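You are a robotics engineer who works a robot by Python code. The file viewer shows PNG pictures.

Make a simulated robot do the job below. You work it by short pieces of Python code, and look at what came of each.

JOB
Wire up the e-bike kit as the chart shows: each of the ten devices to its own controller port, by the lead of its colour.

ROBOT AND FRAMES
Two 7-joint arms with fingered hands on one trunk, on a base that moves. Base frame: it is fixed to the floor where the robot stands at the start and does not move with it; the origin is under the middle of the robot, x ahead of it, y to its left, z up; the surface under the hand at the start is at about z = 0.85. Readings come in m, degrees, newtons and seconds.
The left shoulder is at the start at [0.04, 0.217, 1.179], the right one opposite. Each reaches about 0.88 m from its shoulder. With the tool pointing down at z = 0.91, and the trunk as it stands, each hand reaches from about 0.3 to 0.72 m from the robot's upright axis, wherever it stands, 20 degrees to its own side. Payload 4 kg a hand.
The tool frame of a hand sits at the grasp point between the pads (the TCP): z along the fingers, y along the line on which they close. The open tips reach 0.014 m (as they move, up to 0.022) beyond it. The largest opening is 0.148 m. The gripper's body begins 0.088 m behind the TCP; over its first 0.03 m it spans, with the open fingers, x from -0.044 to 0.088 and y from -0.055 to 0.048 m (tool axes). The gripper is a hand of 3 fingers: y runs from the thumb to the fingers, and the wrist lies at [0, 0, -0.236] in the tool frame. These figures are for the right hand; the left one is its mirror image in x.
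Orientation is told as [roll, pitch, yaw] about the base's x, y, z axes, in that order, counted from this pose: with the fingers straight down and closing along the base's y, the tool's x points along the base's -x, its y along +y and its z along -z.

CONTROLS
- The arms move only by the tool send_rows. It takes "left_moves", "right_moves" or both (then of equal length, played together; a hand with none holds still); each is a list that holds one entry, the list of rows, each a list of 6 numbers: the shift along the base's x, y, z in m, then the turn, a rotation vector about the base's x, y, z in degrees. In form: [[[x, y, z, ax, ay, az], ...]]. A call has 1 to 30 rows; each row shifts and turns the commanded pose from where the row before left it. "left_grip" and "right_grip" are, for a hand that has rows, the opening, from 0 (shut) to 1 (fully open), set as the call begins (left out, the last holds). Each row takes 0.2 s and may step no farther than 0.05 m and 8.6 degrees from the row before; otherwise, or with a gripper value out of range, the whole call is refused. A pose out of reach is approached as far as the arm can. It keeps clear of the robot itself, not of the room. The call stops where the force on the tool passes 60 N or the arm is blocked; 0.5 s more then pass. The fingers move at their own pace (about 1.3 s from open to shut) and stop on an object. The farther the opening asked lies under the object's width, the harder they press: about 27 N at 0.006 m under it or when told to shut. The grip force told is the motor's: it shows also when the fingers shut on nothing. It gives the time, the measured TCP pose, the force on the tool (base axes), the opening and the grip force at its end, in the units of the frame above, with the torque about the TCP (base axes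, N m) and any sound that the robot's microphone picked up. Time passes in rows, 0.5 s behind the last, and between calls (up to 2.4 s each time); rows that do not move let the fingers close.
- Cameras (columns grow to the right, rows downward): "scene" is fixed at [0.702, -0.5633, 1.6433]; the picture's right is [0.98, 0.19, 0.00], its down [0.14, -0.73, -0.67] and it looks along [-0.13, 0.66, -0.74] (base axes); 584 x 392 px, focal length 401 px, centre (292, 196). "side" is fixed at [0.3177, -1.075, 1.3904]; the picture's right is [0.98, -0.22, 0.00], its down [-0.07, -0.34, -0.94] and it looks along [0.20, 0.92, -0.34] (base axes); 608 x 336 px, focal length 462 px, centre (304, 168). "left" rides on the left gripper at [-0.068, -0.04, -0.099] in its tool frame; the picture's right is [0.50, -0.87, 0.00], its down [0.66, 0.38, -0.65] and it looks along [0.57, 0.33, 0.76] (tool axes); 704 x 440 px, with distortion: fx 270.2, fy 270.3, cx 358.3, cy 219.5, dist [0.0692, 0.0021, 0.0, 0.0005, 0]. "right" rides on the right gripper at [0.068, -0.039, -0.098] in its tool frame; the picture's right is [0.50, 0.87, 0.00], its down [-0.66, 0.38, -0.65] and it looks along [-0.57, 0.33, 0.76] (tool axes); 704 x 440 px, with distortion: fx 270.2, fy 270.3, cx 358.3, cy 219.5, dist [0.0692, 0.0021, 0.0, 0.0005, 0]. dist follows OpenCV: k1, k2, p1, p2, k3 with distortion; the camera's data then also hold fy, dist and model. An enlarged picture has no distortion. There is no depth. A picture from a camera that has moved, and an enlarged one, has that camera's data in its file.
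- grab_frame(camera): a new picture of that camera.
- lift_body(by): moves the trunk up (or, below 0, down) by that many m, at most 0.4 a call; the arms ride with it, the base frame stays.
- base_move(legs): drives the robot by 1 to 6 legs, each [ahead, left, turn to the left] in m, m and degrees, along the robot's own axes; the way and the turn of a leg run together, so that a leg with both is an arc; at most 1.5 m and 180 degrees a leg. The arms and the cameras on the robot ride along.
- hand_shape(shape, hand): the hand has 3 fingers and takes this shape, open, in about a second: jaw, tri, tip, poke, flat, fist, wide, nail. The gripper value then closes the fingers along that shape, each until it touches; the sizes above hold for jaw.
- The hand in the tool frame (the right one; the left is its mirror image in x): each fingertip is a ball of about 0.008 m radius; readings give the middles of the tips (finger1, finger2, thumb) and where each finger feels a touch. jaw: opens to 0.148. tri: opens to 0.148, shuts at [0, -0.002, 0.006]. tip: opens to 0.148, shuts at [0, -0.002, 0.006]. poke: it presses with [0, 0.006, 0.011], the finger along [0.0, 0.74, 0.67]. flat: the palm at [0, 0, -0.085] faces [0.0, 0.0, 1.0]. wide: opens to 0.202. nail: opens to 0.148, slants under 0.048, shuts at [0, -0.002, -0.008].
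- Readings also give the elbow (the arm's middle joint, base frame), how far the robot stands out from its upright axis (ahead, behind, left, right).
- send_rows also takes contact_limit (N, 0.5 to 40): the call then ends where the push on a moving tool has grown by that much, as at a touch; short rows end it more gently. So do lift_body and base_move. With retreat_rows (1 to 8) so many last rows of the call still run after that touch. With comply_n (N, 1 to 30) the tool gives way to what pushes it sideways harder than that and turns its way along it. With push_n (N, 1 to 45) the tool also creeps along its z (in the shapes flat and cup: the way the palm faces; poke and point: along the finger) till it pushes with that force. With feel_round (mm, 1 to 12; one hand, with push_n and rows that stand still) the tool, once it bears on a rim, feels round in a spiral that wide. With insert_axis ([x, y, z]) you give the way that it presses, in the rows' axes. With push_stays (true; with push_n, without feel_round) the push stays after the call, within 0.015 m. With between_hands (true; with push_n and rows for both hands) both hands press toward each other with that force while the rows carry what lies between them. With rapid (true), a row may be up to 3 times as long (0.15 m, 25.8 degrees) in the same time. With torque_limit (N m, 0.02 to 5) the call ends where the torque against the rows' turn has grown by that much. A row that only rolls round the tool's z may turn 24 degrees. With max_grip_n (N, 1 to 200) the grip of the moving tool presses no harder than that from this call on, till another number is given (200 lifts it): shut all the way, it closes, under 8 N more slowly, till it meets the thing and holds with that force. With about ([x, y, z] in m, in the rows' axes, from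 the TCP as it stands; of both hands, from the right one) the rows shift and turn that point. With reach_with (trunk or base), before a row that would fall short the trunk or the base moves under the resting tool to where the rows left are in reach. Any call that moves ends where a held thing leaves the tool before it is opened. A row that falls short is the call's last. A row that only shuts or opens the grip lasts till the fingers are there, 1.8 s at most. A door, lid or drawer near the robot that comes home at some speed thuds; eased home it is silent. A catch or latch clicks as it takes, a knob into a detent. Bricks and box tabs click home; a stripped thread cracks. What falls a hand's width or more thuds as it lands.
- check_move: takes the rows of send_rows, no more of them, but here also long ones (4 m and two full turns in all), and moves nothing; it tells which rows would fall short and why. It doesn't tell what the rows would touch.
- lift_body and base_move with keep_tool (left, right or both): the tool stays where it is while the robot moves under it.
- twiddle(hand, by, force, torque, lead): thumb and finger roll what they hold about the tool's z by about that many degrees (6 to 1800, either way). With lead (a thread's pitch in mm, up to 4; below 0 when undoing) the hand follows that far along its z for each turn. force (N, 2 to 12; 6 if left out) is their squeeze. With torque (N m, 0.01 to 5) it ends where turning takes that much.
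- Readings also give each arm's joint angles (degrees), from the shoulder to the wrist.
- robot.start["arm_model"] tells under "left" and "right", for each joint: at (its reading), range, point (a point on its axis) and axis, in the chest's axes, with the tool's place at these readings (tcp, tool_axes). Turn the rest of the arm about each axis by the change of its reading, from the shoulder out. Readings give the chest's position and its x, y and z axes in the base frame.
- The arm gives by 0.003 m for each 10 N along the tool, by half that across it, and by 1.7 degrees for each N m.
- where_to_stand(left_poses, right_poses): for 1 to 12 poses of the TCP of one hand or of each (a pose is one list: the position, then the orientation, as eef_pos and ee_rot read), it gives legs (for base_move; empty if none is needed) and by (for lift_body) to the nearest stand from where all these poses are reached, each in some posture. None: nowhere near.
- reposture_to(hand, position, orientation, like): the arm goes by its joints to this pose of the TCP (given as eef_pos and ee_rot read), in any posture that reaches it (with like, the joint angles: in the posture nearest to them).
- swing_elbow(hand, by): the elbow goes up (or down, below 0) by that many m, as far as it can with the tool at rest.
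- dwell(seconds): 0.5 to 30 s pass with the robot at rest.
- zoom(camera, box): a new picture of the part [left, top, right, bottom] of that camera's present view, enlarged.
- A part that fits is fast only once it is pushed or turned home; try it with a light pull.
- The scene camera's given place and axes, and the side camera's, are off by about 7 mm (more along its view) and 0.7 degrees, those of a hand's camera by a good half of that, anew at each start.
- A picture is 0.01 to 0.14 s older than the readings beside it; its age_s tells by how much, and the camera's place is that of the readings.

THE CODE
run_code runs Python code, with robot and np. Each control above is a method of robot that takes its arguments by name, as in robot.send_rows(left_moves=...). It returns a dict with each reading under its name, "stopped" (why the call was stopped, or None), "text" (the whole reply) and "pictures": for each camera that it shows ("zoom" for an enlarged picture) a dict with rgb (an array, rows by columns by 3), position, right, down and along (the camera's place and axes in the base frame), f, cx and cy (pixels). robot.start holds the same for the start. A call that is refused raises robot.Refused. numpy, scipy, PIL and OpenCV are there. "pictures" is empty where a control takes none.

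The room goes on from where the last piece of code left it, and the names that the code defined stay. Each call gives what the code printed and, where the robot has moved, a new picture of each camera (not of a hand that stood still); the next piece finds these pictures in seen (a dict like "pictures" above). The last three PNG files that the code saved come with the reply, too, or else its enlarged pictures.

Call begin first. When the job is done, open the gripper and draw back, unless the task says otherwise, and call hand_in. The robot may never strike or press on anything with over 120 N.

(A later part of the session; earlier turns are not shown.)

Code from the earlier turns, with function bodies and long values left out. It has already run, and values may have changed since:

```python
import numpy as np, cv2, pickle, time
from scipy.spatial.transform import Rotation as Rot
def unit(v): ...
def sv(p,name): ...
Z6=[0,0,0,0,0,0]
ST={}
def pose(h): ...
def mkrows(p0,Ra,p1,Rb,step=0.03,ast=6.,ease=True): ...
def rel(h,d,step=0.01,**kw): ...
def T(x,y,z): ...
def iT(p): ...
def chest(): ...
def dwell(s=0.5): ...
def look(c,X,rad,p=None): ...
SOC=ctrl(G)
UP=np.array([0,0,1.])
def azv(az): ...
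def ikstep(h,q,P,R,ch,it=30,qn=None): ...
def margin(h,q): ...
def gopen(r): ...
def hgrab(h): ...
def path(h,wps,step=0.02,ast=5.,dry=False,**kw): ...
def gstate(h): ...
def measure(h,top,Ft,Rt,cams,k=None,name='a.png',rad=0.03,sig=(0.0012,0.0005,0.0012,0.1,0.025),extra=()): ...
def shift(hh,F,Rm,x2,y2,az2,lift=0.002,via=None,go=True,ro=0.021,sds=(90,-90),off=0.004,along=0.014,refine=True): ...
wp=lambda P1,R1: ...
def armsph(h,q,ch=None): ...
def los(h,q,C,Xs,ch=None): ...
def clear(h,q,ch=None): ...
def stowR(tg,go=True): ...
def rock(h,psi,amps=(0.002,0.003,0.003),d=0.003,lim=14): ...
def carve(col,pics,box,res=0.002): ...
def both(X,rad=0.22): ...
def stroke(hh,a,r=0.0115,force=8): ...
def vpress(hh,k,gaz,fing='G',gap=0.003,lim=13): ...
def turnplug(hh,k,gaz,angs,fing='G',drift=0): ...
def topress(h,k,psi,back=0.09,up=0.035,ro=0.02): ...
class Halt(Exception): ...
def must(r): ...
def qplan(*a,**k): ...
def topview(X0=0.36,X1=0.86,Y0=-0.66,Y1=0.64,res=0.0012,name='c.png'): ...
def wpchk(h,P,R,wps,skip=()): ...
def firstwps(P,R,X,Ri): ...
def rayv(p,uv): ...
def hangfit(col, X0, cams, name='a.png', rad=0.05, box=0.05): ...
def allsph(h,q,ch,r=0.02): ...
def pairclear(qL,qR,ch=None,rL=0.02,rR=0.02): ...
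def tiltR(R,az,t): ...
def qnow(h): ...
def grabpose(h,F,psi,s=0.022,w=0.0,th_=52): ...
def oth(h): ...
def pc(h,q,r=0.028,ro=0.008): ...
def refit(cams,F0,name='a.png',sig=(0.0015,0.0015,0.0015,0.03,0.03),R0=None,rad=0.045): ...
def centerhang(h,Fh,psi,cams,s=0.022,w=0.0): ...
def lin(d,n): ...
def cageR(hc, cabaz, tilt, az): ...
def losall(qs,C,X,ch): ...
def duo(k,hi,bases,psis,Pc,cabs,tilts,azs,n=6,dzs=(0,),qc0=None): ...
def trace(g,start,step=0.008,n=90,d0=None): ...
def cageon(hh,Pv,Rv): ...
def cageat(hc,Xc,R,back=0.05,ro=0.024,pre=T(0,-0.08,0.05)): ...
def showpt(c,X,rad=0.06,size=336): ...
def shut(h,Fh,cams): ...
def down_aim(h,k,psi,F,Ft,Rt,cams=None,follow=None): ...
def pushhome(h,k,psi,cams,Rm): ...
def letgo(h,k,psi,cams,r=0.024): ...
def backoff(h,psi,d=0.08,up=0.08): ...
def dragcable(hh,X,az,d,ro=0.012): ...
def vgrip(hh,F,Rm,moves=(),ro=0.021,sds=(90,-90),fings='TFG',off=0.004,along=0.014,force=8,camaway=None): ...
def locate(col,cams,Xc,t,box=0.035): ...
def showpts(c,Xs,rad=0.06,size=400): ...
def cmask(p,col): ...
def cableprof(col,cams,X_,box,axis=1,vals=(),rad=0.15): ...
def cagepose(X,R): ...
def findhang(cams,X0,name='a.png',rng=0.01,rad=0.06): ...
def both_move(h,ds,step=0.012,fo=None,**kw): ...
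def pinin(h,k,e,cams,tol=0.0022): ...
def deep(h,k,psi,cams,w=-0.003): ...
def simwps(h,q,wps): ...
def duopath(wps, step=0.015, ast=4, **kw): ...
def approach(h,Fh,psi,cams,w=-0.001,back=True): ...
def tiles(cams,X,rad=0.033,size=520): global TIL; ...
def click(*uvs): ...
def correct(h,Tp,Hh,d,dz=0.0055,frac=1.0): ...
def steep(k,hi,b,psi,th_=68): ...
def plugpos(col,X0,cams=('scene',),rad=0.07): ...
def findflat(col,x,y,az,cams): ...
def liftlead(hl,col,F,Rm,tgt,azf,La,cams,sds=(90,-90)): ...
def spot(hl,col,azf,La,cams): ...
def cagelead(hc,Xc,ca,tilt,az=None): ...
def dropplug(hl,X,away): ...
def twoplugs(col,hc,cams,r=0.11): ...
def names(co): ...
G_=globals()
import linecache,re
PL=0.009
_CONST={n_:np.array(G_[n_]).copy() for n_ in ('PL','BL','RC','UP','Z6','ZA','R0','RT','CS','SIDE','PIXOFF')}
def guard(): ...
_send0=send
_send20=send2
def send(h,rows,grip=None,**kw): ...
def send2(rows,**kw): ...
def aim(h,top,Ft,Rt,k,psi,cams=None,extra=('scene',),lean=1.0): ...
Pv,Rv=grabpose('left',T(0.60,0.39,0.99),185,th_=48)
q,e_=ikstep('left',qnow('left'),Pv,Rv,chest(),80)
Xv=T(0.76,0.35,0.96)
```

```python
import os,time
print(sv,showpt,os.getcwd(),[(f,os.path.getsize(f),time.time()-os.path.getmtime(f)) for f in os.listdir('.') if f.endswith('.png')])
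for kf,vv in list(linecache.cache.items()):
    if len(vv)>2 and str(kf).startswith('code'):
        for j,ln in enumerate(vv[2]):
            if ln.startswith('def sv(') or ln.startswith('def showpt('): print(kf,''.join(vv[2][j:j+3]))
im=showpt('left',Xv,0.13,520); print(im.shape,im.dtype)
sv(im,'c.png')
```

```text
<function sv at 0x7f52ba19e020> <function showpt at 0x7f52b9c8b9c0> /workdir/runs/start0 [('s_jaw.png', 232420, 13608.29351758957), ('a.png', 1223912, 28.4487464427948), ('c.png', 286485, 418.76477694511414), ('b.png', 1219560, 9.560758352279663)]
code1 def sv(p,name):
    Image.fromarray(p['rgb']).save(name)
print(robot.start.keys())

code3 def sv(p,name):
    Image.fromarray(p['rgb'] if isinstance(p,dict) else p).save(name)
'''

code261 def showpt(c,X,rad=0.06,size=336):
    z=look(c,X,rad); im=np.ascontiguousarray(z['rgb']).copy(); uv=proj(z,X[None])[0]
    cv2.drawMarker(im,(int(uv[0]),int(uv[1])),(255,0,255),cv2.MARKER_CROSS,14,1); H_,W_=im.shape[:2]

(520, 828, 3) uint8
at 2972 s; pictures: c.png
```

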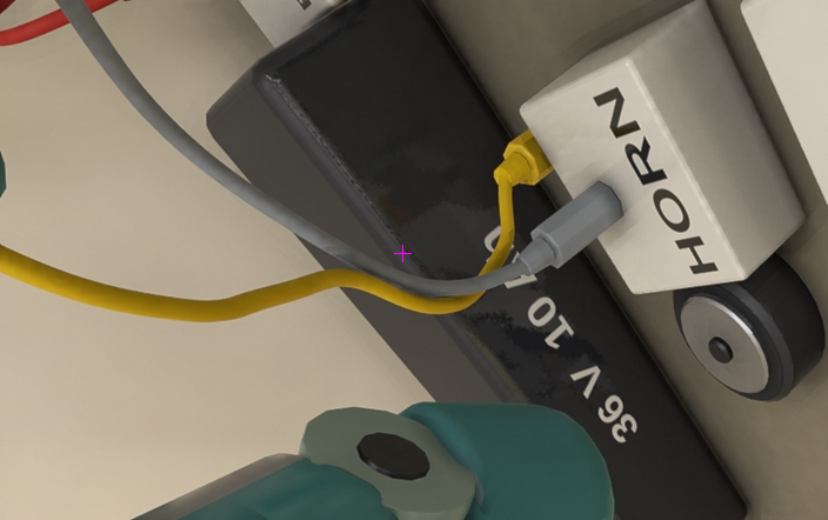

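```python
pics=[look(c,T(0.72,0.19,0.98),0.16) for c in ('side','scene')]
g=carve('yellow',pics,[(0.64,0.78),(0.06,0.32),(0.89,1.09)],0.0015)
pts,s=trace(g,np.array([0.7097,0.087,0.93]),d0=UP,n=40)
for p_,s_ in list(zip(pts,s))[::3]: print(round(s_,3),p_.round(3))
print(pts[-1],s[-1],iT(pose('right')[0]))
pics=[look(c,T(0.76,0.35,0.96),0.14) for c in ('left','scene','right')]
g=carve('yellow',pics[:2],[(0.66,0.85),(0.27,0.44),(0.85,1.06)],0.0015); print(len(g))
for z in np.arange(0.86,1.05,0.015):
    m_=g[np.abs(g[:,2]-z)<0.002]
    if len(m_): print(round(z,3),m_.mean(0).round(3),m_.std(0).round(3))
sv(np.hstack([showpt(c,T(0.72,0.28,1.0),0.13,400) for c in ('right','scene')]),'a.png')
```

```text
0.0 [0.709 0.091 0.934]
0.024 [0.706 0.096 0.957]
0.048 [0.701 0.112 0.975]
0.072 [0.693 0.126 0.992]
0.096 [0.685 0.137 1.011]
0.12 [0.682 0.158 1.024]
0.144 [0.684 0.181 1.027]
[0.686  0.1964 1.0244] 0.1600828528639816 [0.6903 0.2859 1.0343]
1896
0.875 [0.817 0.355 0.877] [0.    0.002 0.   ]
0.89 [0.808 0.356 0.89 ] [0.004 0.004 0.001]
0.905 [0.802 0.359 0.905] [0.001 0.003 0.001]
0.92 [0.794 0.369 0.92 ] [0.001 0.001 0.001]
0.935 [0.787 0.369 0.934] [0.001 0.    0.   ]
0.95 [0.718 0.349 0.95 ] [0.035 0.012 0.001]
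0.965 [0.759 0.358 0.965] [0.018 0.004 0.001]
0.98 [0.75  0.344 0.98 ] [0.003 0.002 0.001]
0.995 [0.736 0.339 0.996] [0.002 0.001 0.001]
1.01 [0.727 0.333 1.009] [0. 0. 0.]
at 2972 s; pictures: a.png
```

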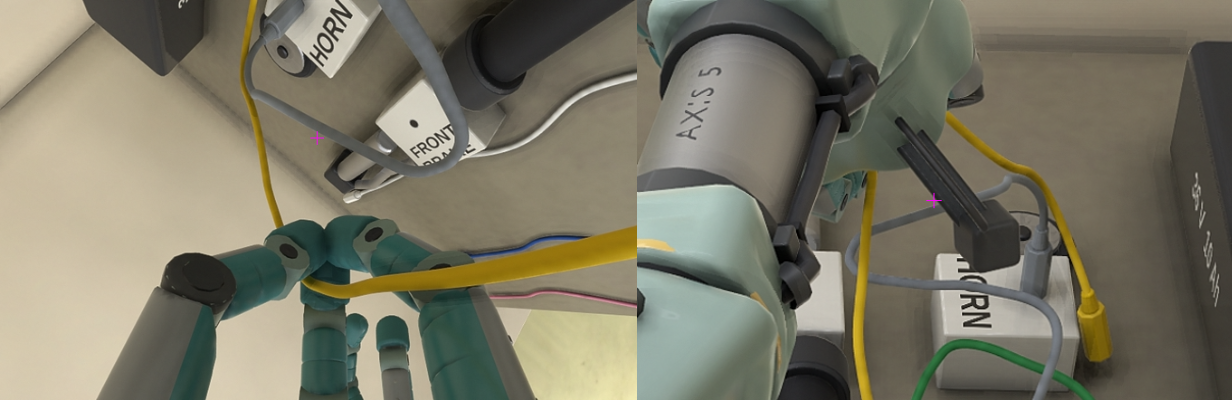

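```python
Rv=pose('left')[1]
must(path('left',[(T(0.55,0.37,0.98),Rv)],step=0.02,contact_limit=4))
print(clear('left',qnow('left')))
Rr=pose('right')[1]
for tg in [T(0.66,0.27,1.06),T(0.61,0.25,1.06),T(0.57,0.22,1.06)]:
    q,e_=ikstep('right',qnow('right'),tg,Rr,chest(),60); print(q.round(0),round(e_,4),pc('right',q,0.008,0.035),clear('right',q))
must(path('right',[(T(0.66,0.27,1.06),Rr),(T(0.635,0.26,1.06),Rr)],step=0.005,contact_limit=2)); dwell()
print(iT(ST['right_force']))
sv(np.hstack([showpt(c,T(0.74,0.33,0.95),0.13,380) for c in ('left','right','scene')]),'a.png')
```

```text
sim [ 112.   60. -125.  121. -144.   55. -127.] 0.0 20 (0.043, 'wall')
(0.042, 'wall')
[  91.    7.  -83.   74. -115.   61.   64.] 0.0 (0.093, 'f2k2', 'f2k1') (0.204, 'cableF')
[  93.   12.  -86.   90. -122.   61.   79.] 0.0 (0.066, 'f2k2', 'f2k1') (0.223, 'cableE')
[  94.   16.  -87.  103. -128.   63.   89.] 0.0 (0.075, 'f2k2', 'f2tip') (0.234, 'cableE')
sim [  92.   10.  -84.   82. -119.   61.   72.] 0.0 29 (0.204, 'cableF')
[-0.9336 -0.7605 -0.5   ]
at 2979 s; pictures: scene, right, left, side, a.png
```

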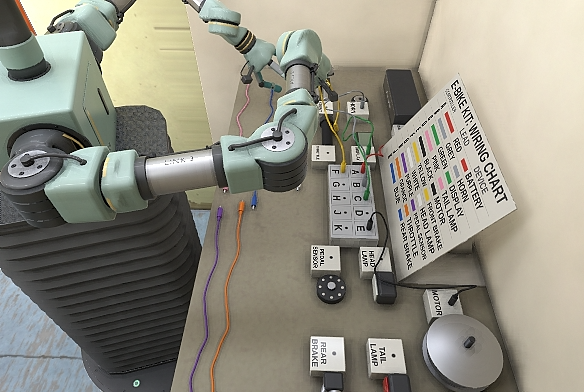

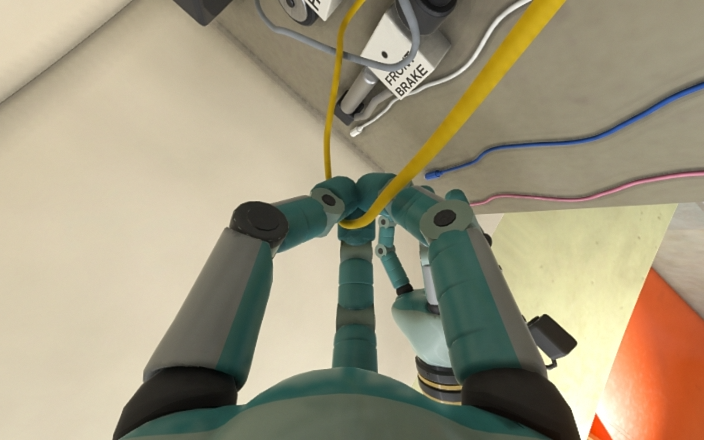

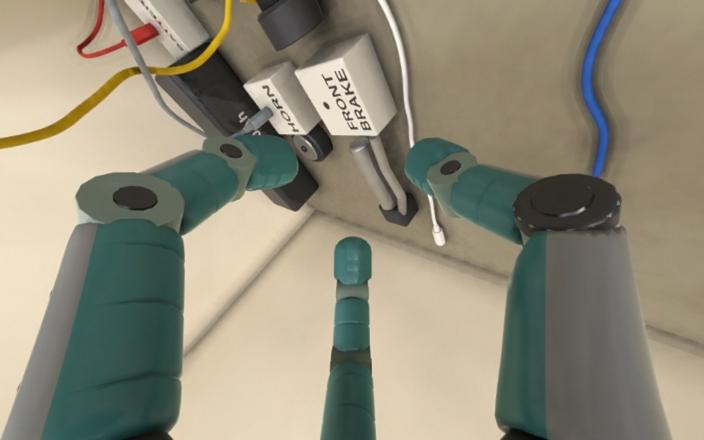

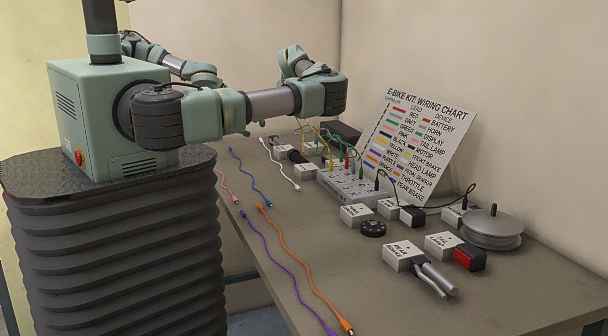

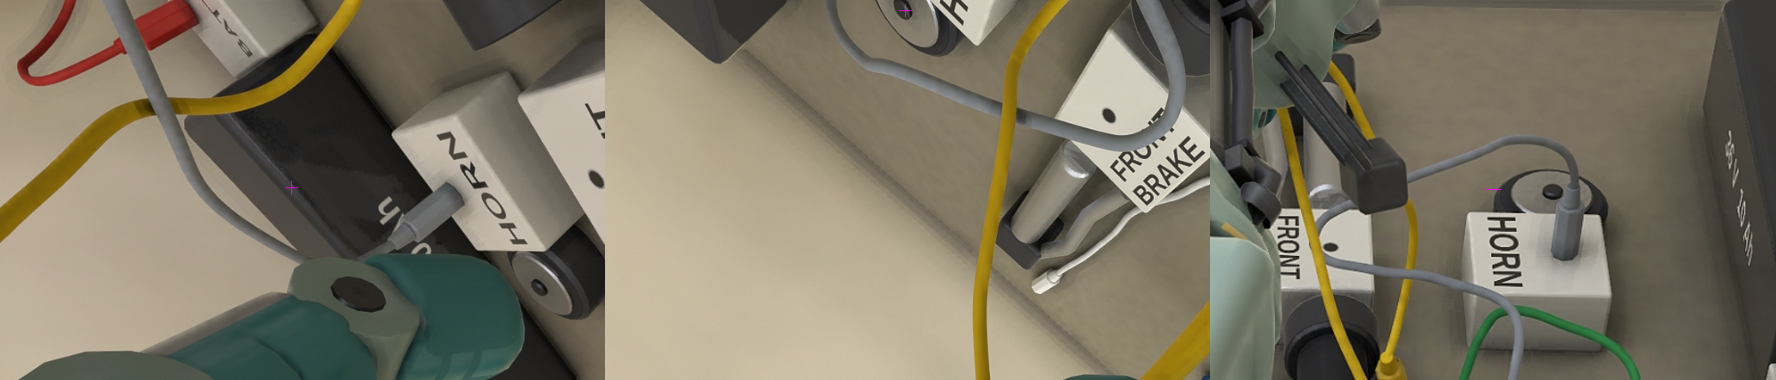

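```python
wps=[(T(0.57,0.22,1.06),Rr),(T(0.55,0.17,1.075),Rr),(T(0.555,0.11,1.10),Rr)]
print(simwps('right',qnow('right'),wps))
must(path('left',[(T(0.55,0.31,0.97),Rv)],step=0.02,contact_limit=4))
for tg,_ in wps:
    q,e_=ikstep('right',qnow('right'),tg,Rr,chest(),60); print(q.round(0),round(e_,4),pc('right',q,0.008,0.035),clear('right',q))
sv(np.hstack([showpt(c,T(0.70,0.30,0.94),0.11,380) for c in ('left','side','scene')]),'a.png')
```

```text
([array([  93.,   16.,  -85.,  103., -129.,   65.,   88.]), array([  95.,   23.,  -84.,  114., -129.,   68.,   92.]), array([  98.,   33.,  -82.,  120., -123.,   68.,   88.])], np.float64(0.0), 24, (0.23, 'cableE'))
sim [ 107.   53. -120.  127. -154.   66. -118.] 0.0001 10 (0.058, 'wall')
[  93.   16.  -85.  103. -129.   65.   88.] 0.0001 (0.032, 'f2k2', 'f2tip') (0.228, 'cableE')
[  95.   23.  -84.  114. -130.   68.   92.] 0.0 (0.074, 'f2k2', 'f2tip') (0.246, 'PED')
[  97.   33.  -81.  120. -124.   69.   87.] 0.0001 (0.132, 'cam', 'f2k1') (0.254, 'REAR')
at 2982 s; pictures: scene, left, side, a.png
```

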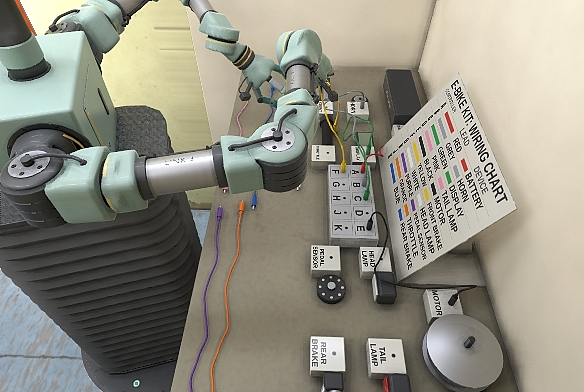

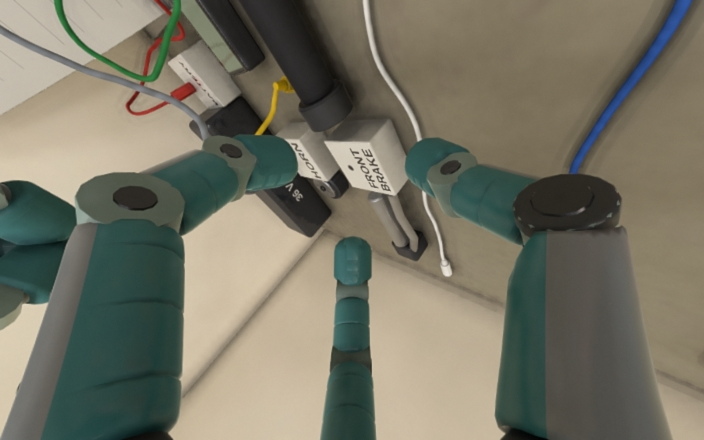

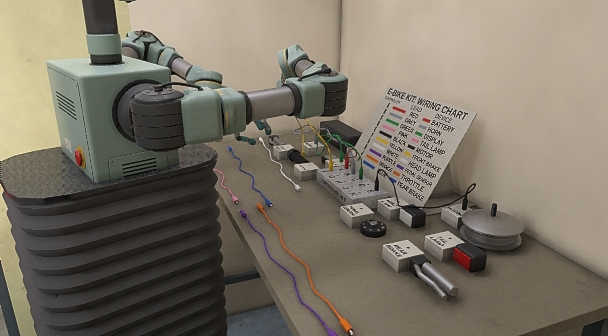

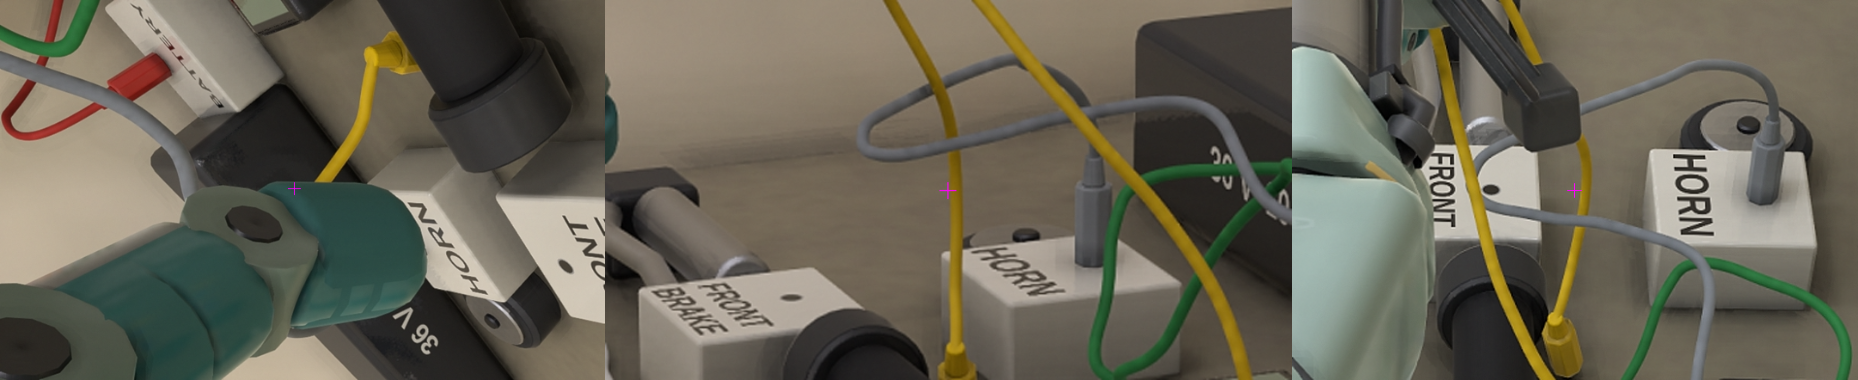

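```python
must(path('left',[(T(0.545,0.35,0.97),Rv)],step=0.02,contact_limit=4))
must(path('right',wps[:2],step=0.005,contact_limit=2)); dwell()
print(iT(ST['right_force']))
sv(np.hstack([showpt(c,T(0.66,0.26,0.95),0.13,380) for c in ('left','side','scene')]),'a.png')
```

```text
sim [ 108.   59. -120.  124. -149.   60. -124.] 0.0001 12 (0.044, 'wall')
sim [  95.   23.  -84.  114. -129.   68.   92.] 0.0 30 (0.225, 'cableE')
[ 0.1119  0.691  -0.9   ]
at 2992 s; pictures: scene, right, left, side, a.png
```

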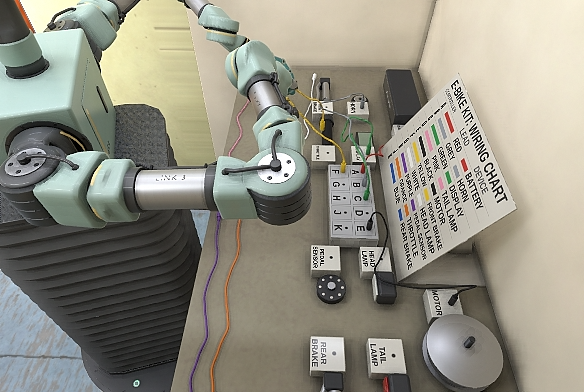

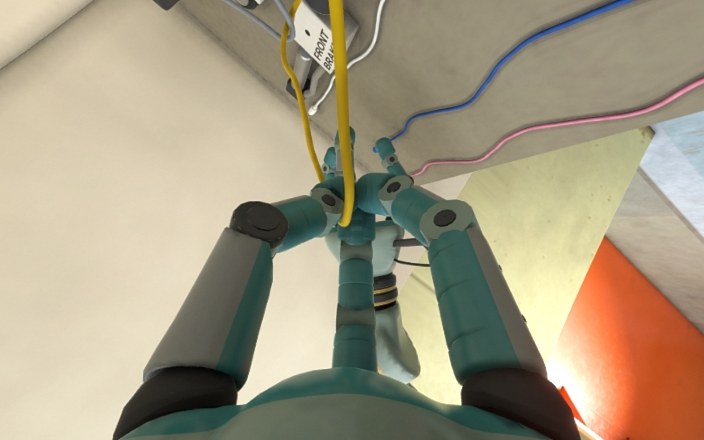

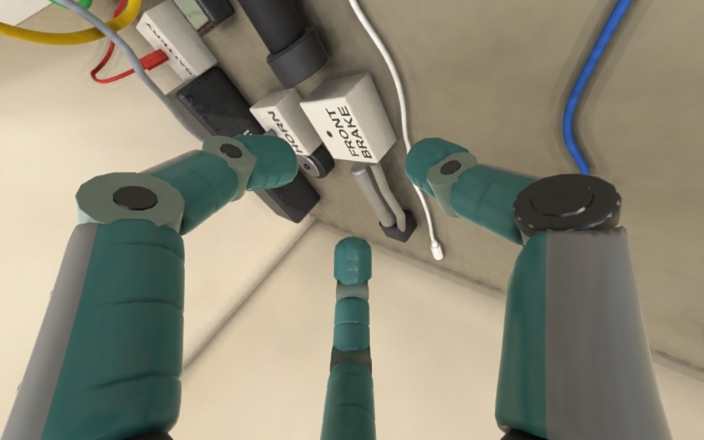

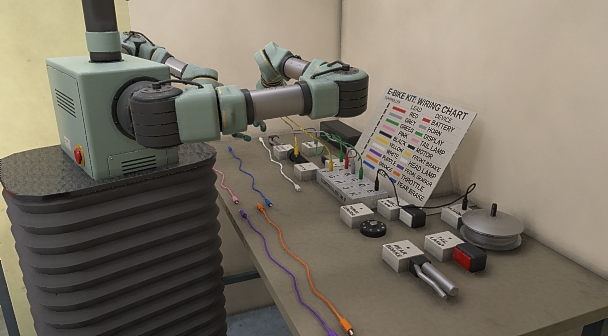

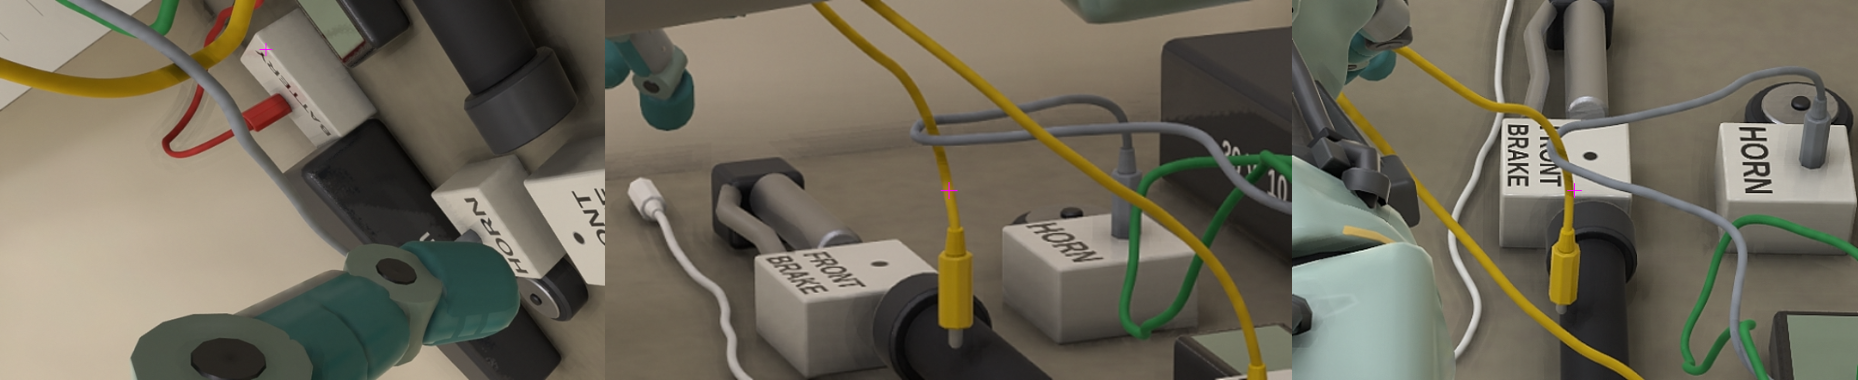

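```python
must(path('right',[(T(0.575,0.125,1.115),Rr)],step=0.005,contact_limit=2)); dwell()
print(iT(ST['right_force']),ST.get('right_mean force'))
sv(np.hstack([showpt(c,T(0.65,0.2,0.98),0.14,480) for c in ('side','scene')]),'a.png')
```

```text
sim [  97.   30.  -81.  114. -121.   69.   83.] 0.0 29 (0.263, 'REAR')
[ 0.6562  0.2989 -0.3   ] [-0.12, 0.66, -0.28]
at 2996 s; pictures: scene, right, side, a.png
```

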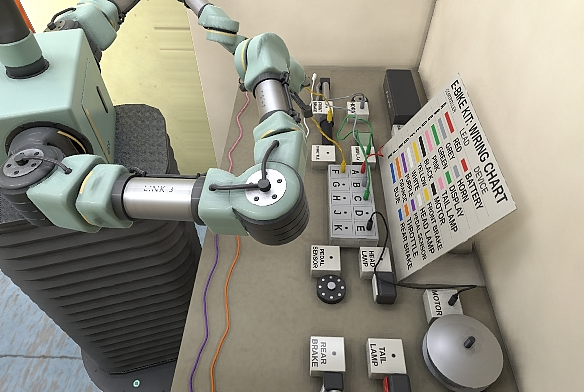

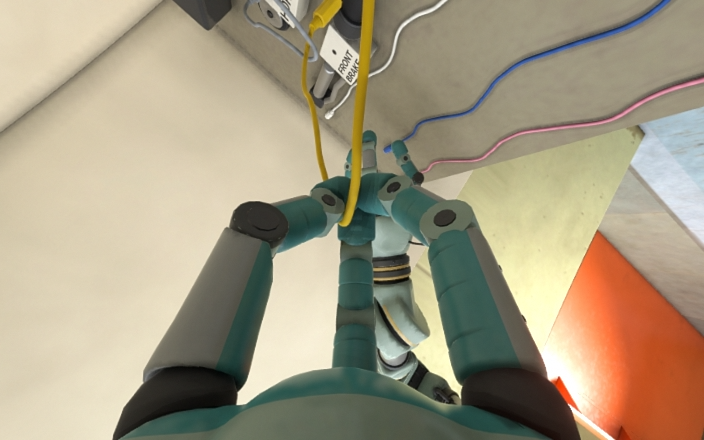

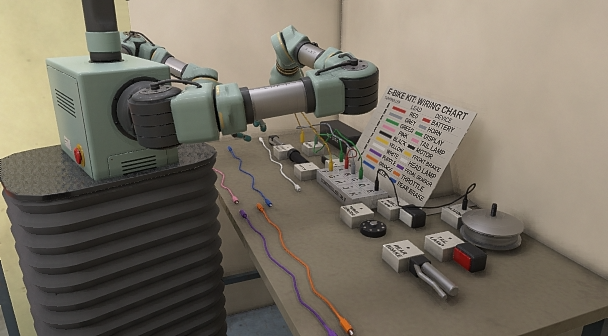

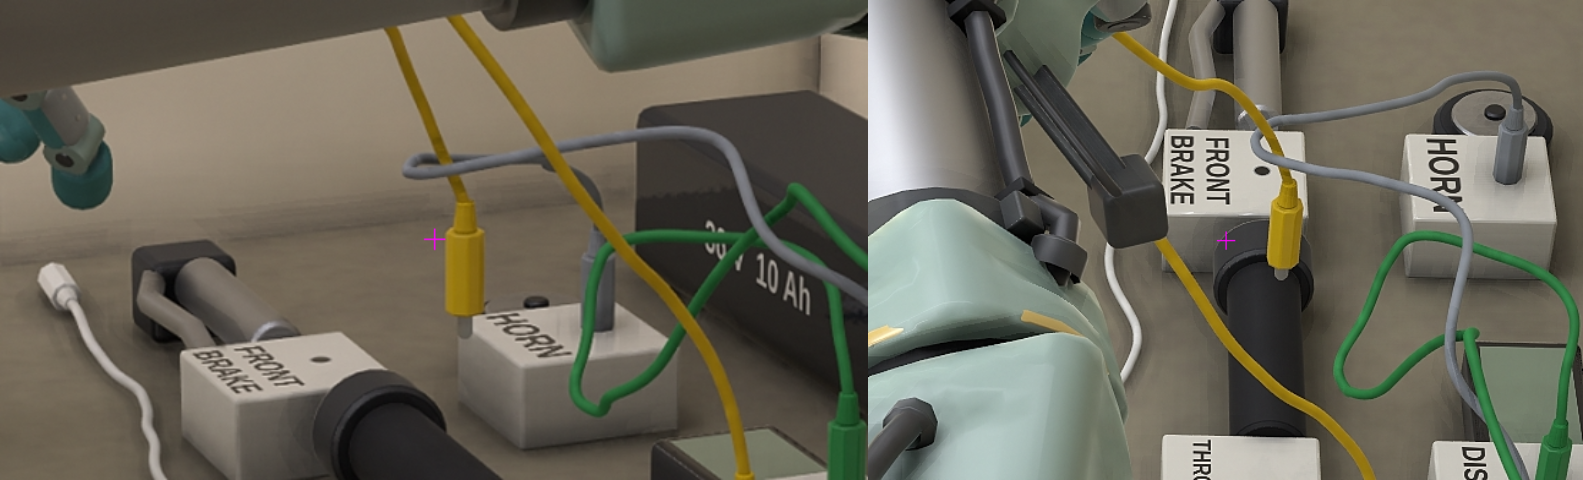

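```python
must(path('right',[(T(0.595,0.06,1.133),Rr)],step=0.004,contact_limit=2)); dwell()
print(iT(ST['right_force']),ST.get('right_mean force'))
sv(np.hstack([showpt(c,T(0.65,0.2,0.98),0.14,480) for c in ('side','scene')]),'a.png')
```

```text
sim [  98.   40.  -78.  116. -113.   70.   73.] 0.0 28 (0.266, 'REAR')
[-0.5228 -0.7258 -0.9   ] [0.39, -0.4, -0.18]
at 3002 s; pictures: scene, right, side, a.png
```

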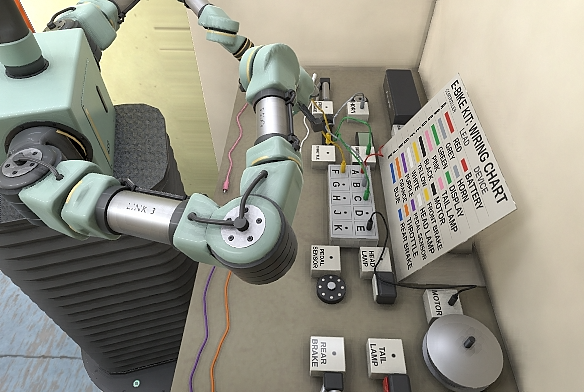

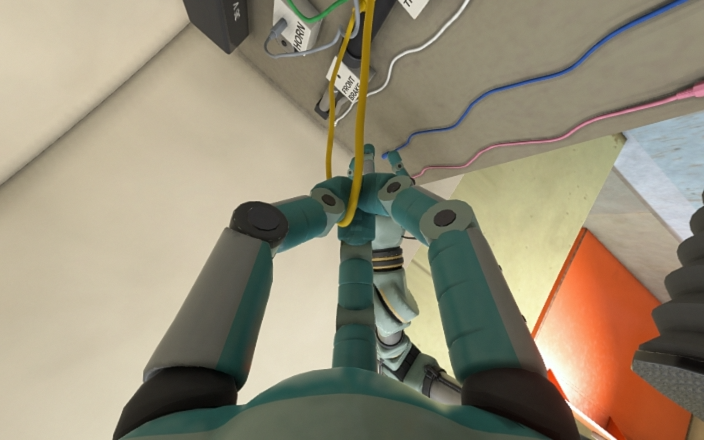

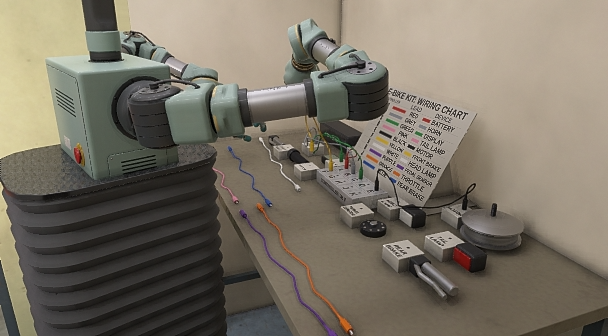

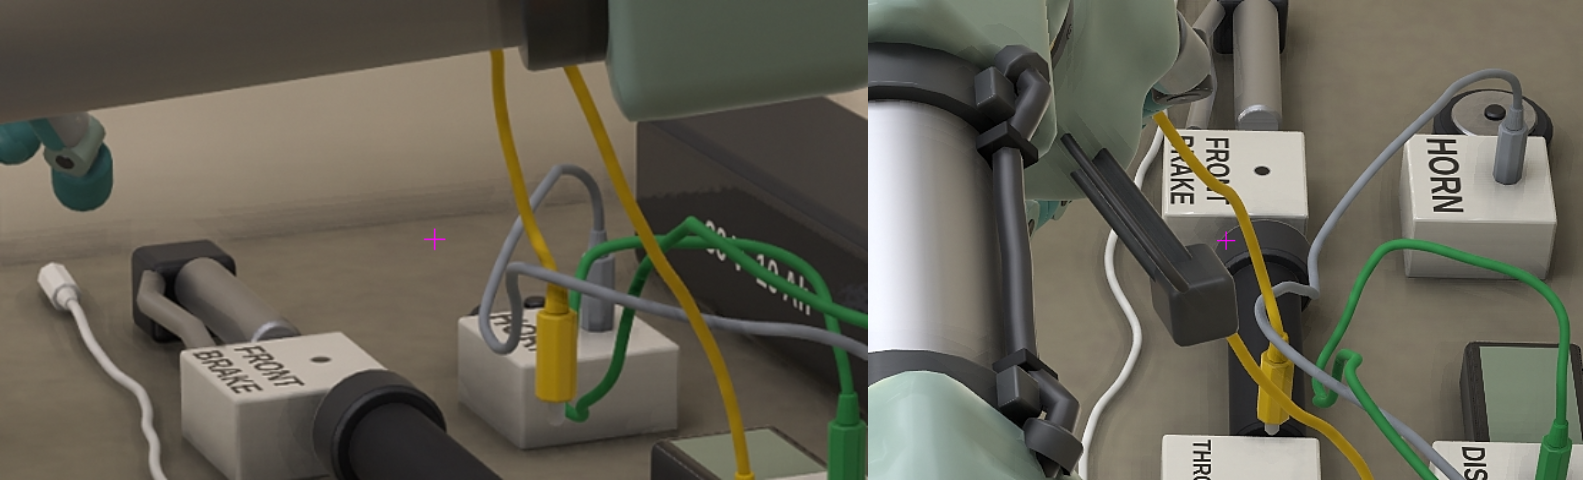

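```python
Pv,Rv=grabpose('left',T(0.52,0.19,1.02),170,th_=45)
q,e_=ikstep('left',qnow('left'),Pv,Rv,chest(),80); print(q.round(0),e_,clear('left',q),pc('left',q,0.035,0.008))
pics=[look(c,T(0.64,0.14,1.02),0.14) for c in ('side','scene')]
g=carve('yellow',pics,[(0.59,0.68),(0.11,0.22),(0.90,1.12)],0.001); print(len(g))
for z in np.arange(0.92,1.12,0.012):
    m_=g[np.abs(g[:,2]-z)<0.002]
    if len(m_): print(round(z,3),m_.mean(0).round(3),m_.std(0).round(3))
g2=carve('grey',pics,[(0.62,0.76),(0.05,0.3),(0.92,1.03)],0.001); print(len(g2))
for y in np.arange(0.06,0.3,0.02):
    m_=g2[np.abs(g2[:,1]-y)<0.002]
    if len(m_): print(round(y,3),m_.mean(0).round(3),m_.std(0).round(3))
```

```text
[ 113.   47. -113.  142. -151.   71. -117.] 7.664082009046876e-05 (0.08, 'wall') (0.107, 'f2k2', 'f2k1')
16733
0.932 [0.676 0.172 0.932] [0.001 0.004 0.001]
0.944 [0.671 0.151 0.944] [0.004 0.01  0.001]
0.956 [0.669 0.143 0.956] [0.004 0.01  0.001]
0.968 [0.666 0.135 0.968] [0.004 0.01  0.001]
0.98 [0.662 0.126 0.98 ] [0.003 0.006 0.001]
0.992 [0.664 0.148 0.992] [0.002 0.008 0.001]
1.004 [0.658 0.14  1.003] [0.005 0.018 0.001]
1.016 [0.658 0.151 1.015] [0.001 0.003 0.001]
1.028 [0.654 0.148 1.028] [0.001 0.003 0.001]
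1.04 [0.65  0.144 1.039] [0.001 0.002 0.001]
1.052 [0.646 0.134 1.051] [0.001 0.002 0.001]
1.064 [0.641 0.121 1.062] [0.    0.001 0.   ]
26931
0.06 [0.737 0.06  0.975] [0.002 0.001 0.002]
0.08 [0.726 0.079 0.975] [0.004 0.001 0.002]
0.1 [0.706 0.1   0.98 ] [0.019 0.001 0.015]
0.12 [0.682 0.12  0.983] [0.008 0.001 0.006]
0.14 [0.675 0.139 0.975] [0.007 0.001 0.007]
0.16 [0.662 0.159 0.981] [0.001 0.001 0.001]
0.18 [0.669 0.18  0.971] [0.007 0.001 0.015]
0.2 [0.681 0.199 0.973] [0.01  0.001 0.019]
0.22 [0.689 0.22  0.972] [0.01  0.001 0.019]
0.24 [0.695 0.24  0.962] [0.008 0.001 0.019]
0.26 [0.7   0.26  0.954] [0.009 0.001 0.017]
0.28 [0.71  0.279 0.953] [0.009 0.001 0.015]
at 3002 s; pictures: 4093_zoom.png, 4095_zoom.png
```

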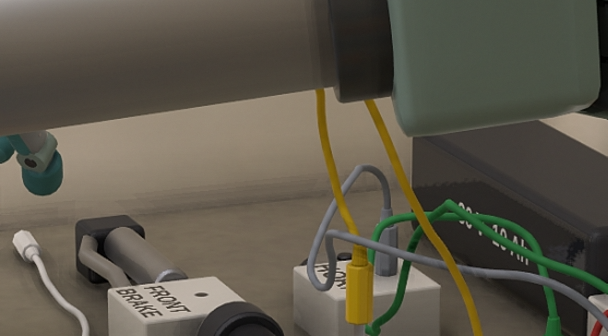

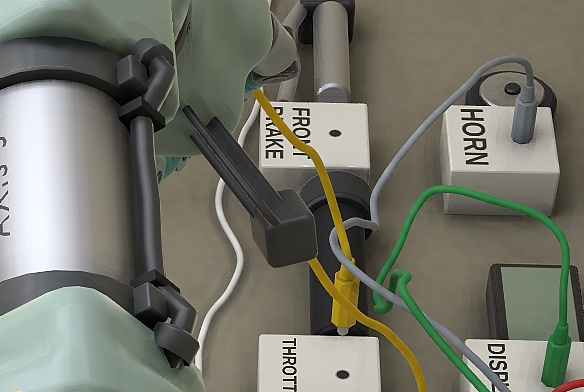

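```python
Pv,Rv=grabpose('left',T(0.535,0.215,1.01),165,th_=45)
must(path('left',[(T(0.53,0.28,1.02),Rv),(Pv,Rv)],step=0.02,contact_limit=4)); dwell()
pics=[look(c,T(0.65,0.14,1.02),0.14) for c in ('left','side','scene')]
g=carve('yellow',pics[:2],[(0.59,0.69),(0.06,0.22),(0.90,1.14)],0.001); print(len(g))
pts,s=trace(g,np.array([0.664,0.15,0.992]),d0=UP,n=20)
for p_,s_ in list(zip(pts,s)): print(round(s_,3),p_.round(3))
sv(np.hstack([showpts(c,[T(*p_) for p_ in pts[::2]],0.12,480) for c in ('left','side')]),'a.png')
```

```text
sim [ 112.   53. -115.  136. -145.   59. -127.] 0.0001 8 (0.044, 'wall')
11402
0.0 [0.665 0.149 0.993]
0.008 [0.663 0.151 1.   ]
0.016 [0.66  0.15  1.008]
0.024 [0.658 0.148 1.015]
0.032 [0.655 0.141 1.019]
0.04 [0.652 0.134 1.019]
0.048 [0.649 0.126 1.02 ]
0.056 [0.647 0.119 1.02 ]
at 3010 s; pictures: scene, left, side, a.png
```

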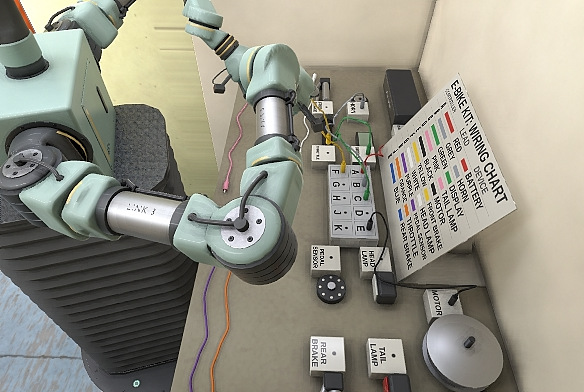

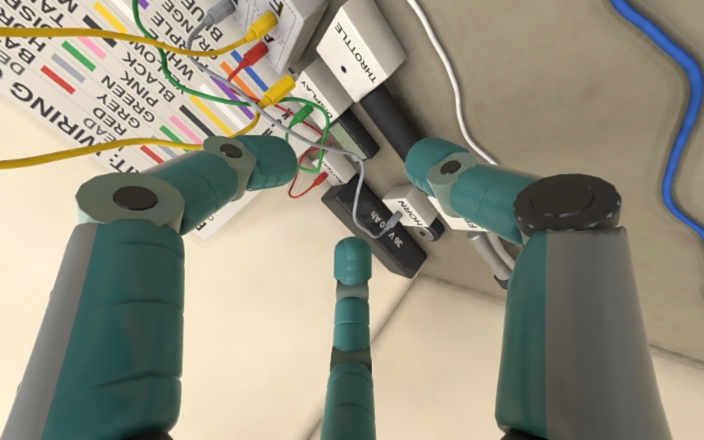

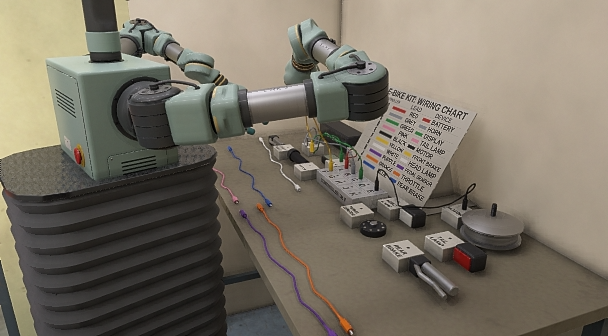

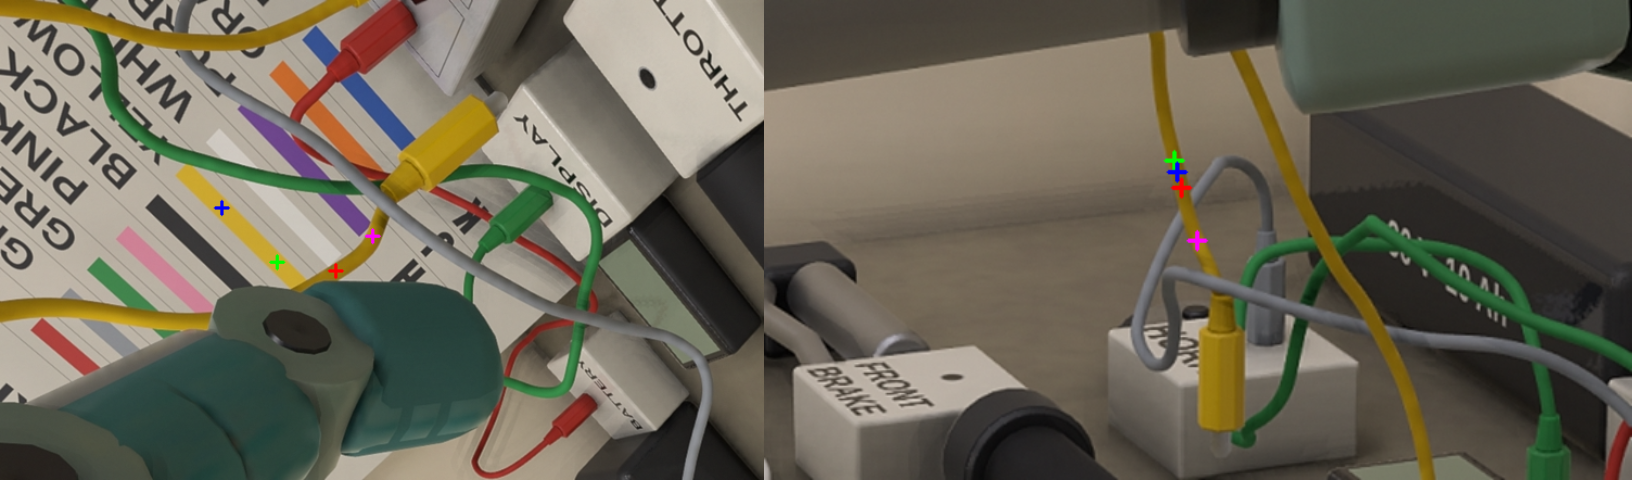

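```python
Xp=T(0.653,0.147,1.03); dc=unit(T(-0.33,-0.2,0.92)); res_=[]
for az in (130,145,160,175,190):
    for el in (15,30,45):
        zt=-azv(az)*np.cos(np.radians(el))-UP*np.sin(np.radians(el))
        for sg in (1,-1):
            xt=unit(dc-zt*(dc@zt))*sg; Rp=np.stack([xt,np.cross(zt,xt),zt],1); Pp=Xp-0.006*zt
            q,e_=ikstep('left',qnow('left'),Pp,Rp,chest(),100)
            if e_>0.002: continue
            c1=pc('left',q,0.018,0.008); qq=q; cs=[c1[0]]; ok=True
            for dd in (T(0,0.01,0.06),T(-0.07,0.05,0.06)):
                qq,e_=ikstep('left',qq,Pp+dd,Rp,chest(),60); cs.append(pc('left',qq,0.009,0.008)[0]); ok&=e_<0.002
            if ok: print(az,el,sg,q.round(0),round(margin('left',q)),clear('left',q),cs,round(np.degrees(np.arccos(abs(dc@zt)))))
```

```text
130 15 -1 [  74.   45.  -83.   99.  -59.   21. -169.] 3 (0.086, 'wall') [0.091, 0.091, 0.118] 73
130 30 -1 [  93.   42. -100.   98.  -72.   28. -151.] 21 (0.094, 'wall') [0.064, 0.076, 0.115] 59
130 45 -1 [ 102.   36. -105.   95.  -80.   43. -150.] 22 (0.12, 'wall') [0.039, 0.057, 0.106] 46
145 15 -1 [  70.   46.  -80.  112. -147.   23.  -80.] 17 (0.085, 'wall') [0.065, 0.065, 0.117] 67
145 30 -1 [  89.   43.  -94.  110. -129.   34.  -93.] 34 (0.09, 'wall') [0.038, 0.049, 0.108] 53
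145 45 -1 [ 100.   37. -102.  104. -111.   46. -113.] 40 (0.116, 'wall') [0.016, 0.034, 0.087] 40
160 30 -1 [  84.   40.  -89.  118. -159.   57.  -69.] 5 (0.103, 'wall') [0.012, 0.024, 0.082] 48
160 45 -1 [  98.   35.  -98.  111. -135.   61.  -87.] 29 (0.125, 'wall') [-0.005, 0.018, 0.062] 35
175 45 -1 [  97.   30.  -96.  114. -150.   79.  -68.] 14 (0.147, 'wall') [-0.013, 0.022, 0.04] 29
190 45 -1 [  96.   23.  -95.  113. -160.   97.  -52.] 4 (0.179, 'wall') [-0.008, 0.021, 0.036] 25
at 3010 s; pictures: none, as the robot has not moved
```

```python
az=135; el=30
zt=-azv(az)*np.cos(np.radians(el))-UP*np.sin(np.radians(el)); xt=-unit(dc-zt*(dc@zt)); Rp=np.stack([xt,np.cross(zt,xt),zt],1); Pp=Xp-0.006*zt
send('left',[Z6],grip=gopen(0.02))
print(simwps('left',qnow('left'),[(Pp-0.10*zt,Rp),(Pp-0.04*zt,Rp),(Pp,Rp)]))
must(path('left',[(Pp-0.10*zt,Rp),(Pp-0.035*zt,Rp)],step=0.015,contact_limit=3)); dwell()
pics=[look(c,Xp,0.05) for c in ('left','side','scene')]
g=carve('yellow',pics,[(0.63,0.68),(0.125,0.175),(0.99,1.07)],0.0007); print(len(g))
for z in np.arange(1.0,1.06,0.01):
    m_=g[np.abs(g[:,2]-z)<0.0015]
    if len(m_): print(round(z,3),m_.mean(0).round(4),m_.std(0).round(4))
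sv(np.hstack([showpts(c,[Xp],0.06,400) for c in ('left','side')]),'a.png')
```

```text
([array([  99.,   57.,  -99.,  111.,  -79.,   32., -142.]), array([  96.,   48., -101.,  107.,  -85.,   26., -134.]), array([  94.,   43., -102.,  103.,  -89.,   23., -129.])], np.float64(0.0), 11, (0.05, 'wall'))
sim [  96.   48. -102.  106.  -85.   26. -133.] 0.0 11 (0.05, 'wall')
2850
1.0 [0.6646 0.1503 1.0007] [0.0005 0.001  0.0006]
1.01 [0.6606 0.1503 1.01  ] [0.0011 0.0012 0.0008]
1.02 [0.6578 0.1491 1.0197] [0.0011 0.0013 0.0008]
1.03 [0.6545 0.1464 1.0299] [0.0011 0.0015 0.001 ]
1.04 [0.6511 0.1412 1.0401] [0.001  0.0018 0.0008]
1.05 [0.6471 0.1332 1.0499] [0.0011 0.002  0.0008]
1.06 [0.6426 0.1285 1.0586] [0. 0. 0.]
at 3019 s; pictures: scene, left, side, a.png
```

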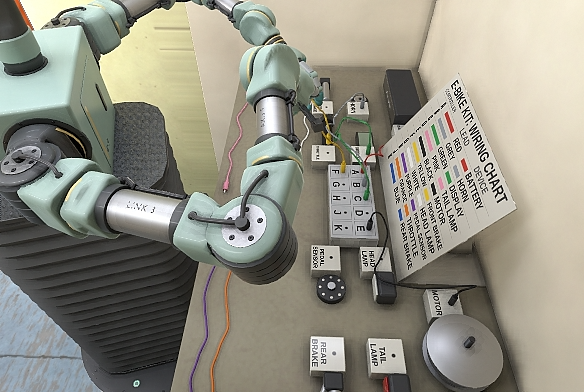

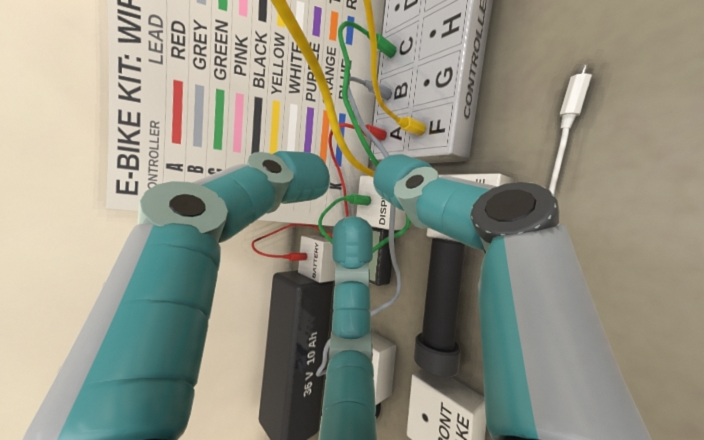

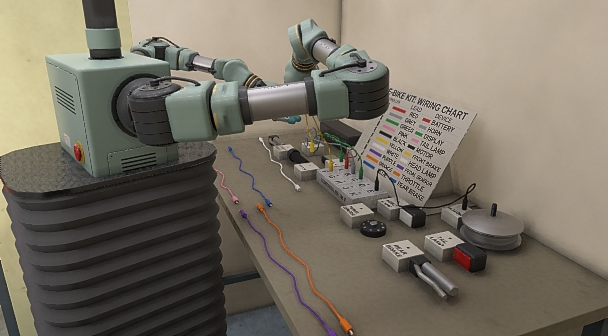

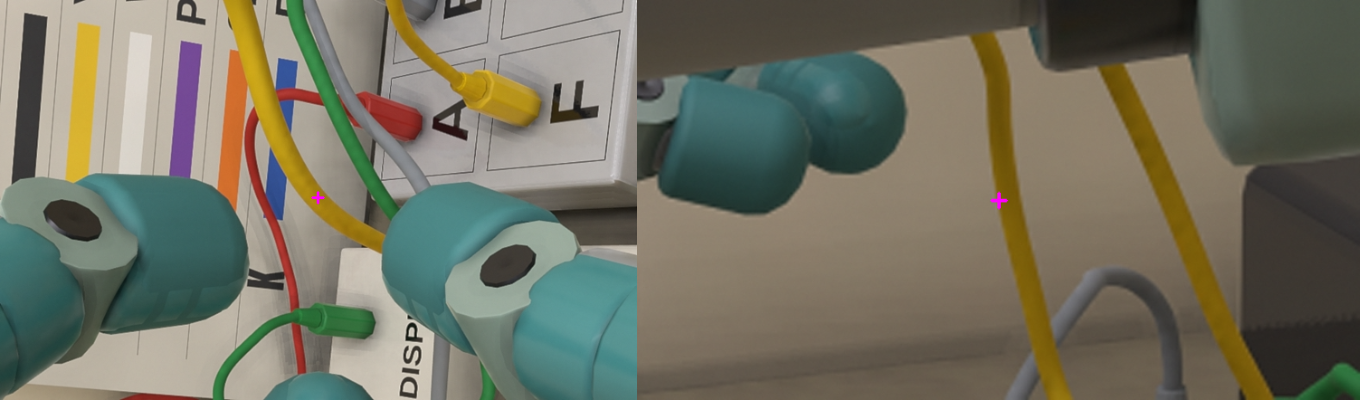

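```python
Xp=T(0.6558,0.1475,1.026)
p,Pc_,Rc=hgrab('left'); d_=Xp-(Pc_+Rc@np.array([0,-0.001,0.005])); print(iT(d_))
must(rel('left',d_,step=0.004,contact_limit=2.5)); dwell()
p,Pc_,Rc=hgrab('left'); print(iT(Xp-(Pc_+Rc@np.array([0,-0.001,0.005]))))
send('left',[Z6]*5,grip=gopen(0.007),max_grip_n=7); gstate('left')
sv(np.hstack([showpts(c,[Xp],0.05,400) for c in ('left','side')]),'a.png')
```

```text
[ 0.0265 -0.0218 -0.0216]
[-0.0007  0.0005 -0.0004]
Traceback (most recent call last):
  File "code361", line 5, in <module>
    send('left',[Z6]*5,grip=gopen(0.007),max_grip_n=7); gstate('left')
    ~~~~^^^^^^^^^^^^^^^^^^^^^^^^^^^^^^^^^^^^^^^^^^^^^^
  File "code347", line 7, in send
    guard(); return _send0(h,rows,grip=grip,**kw)
                    ~~~~~~^^^^^^^^^^^^^^^^^^^^^^^
Refused: -0.013513513513513514 is not a number from 0 to 1
at 3022 s; pictures: scene, left, side
```

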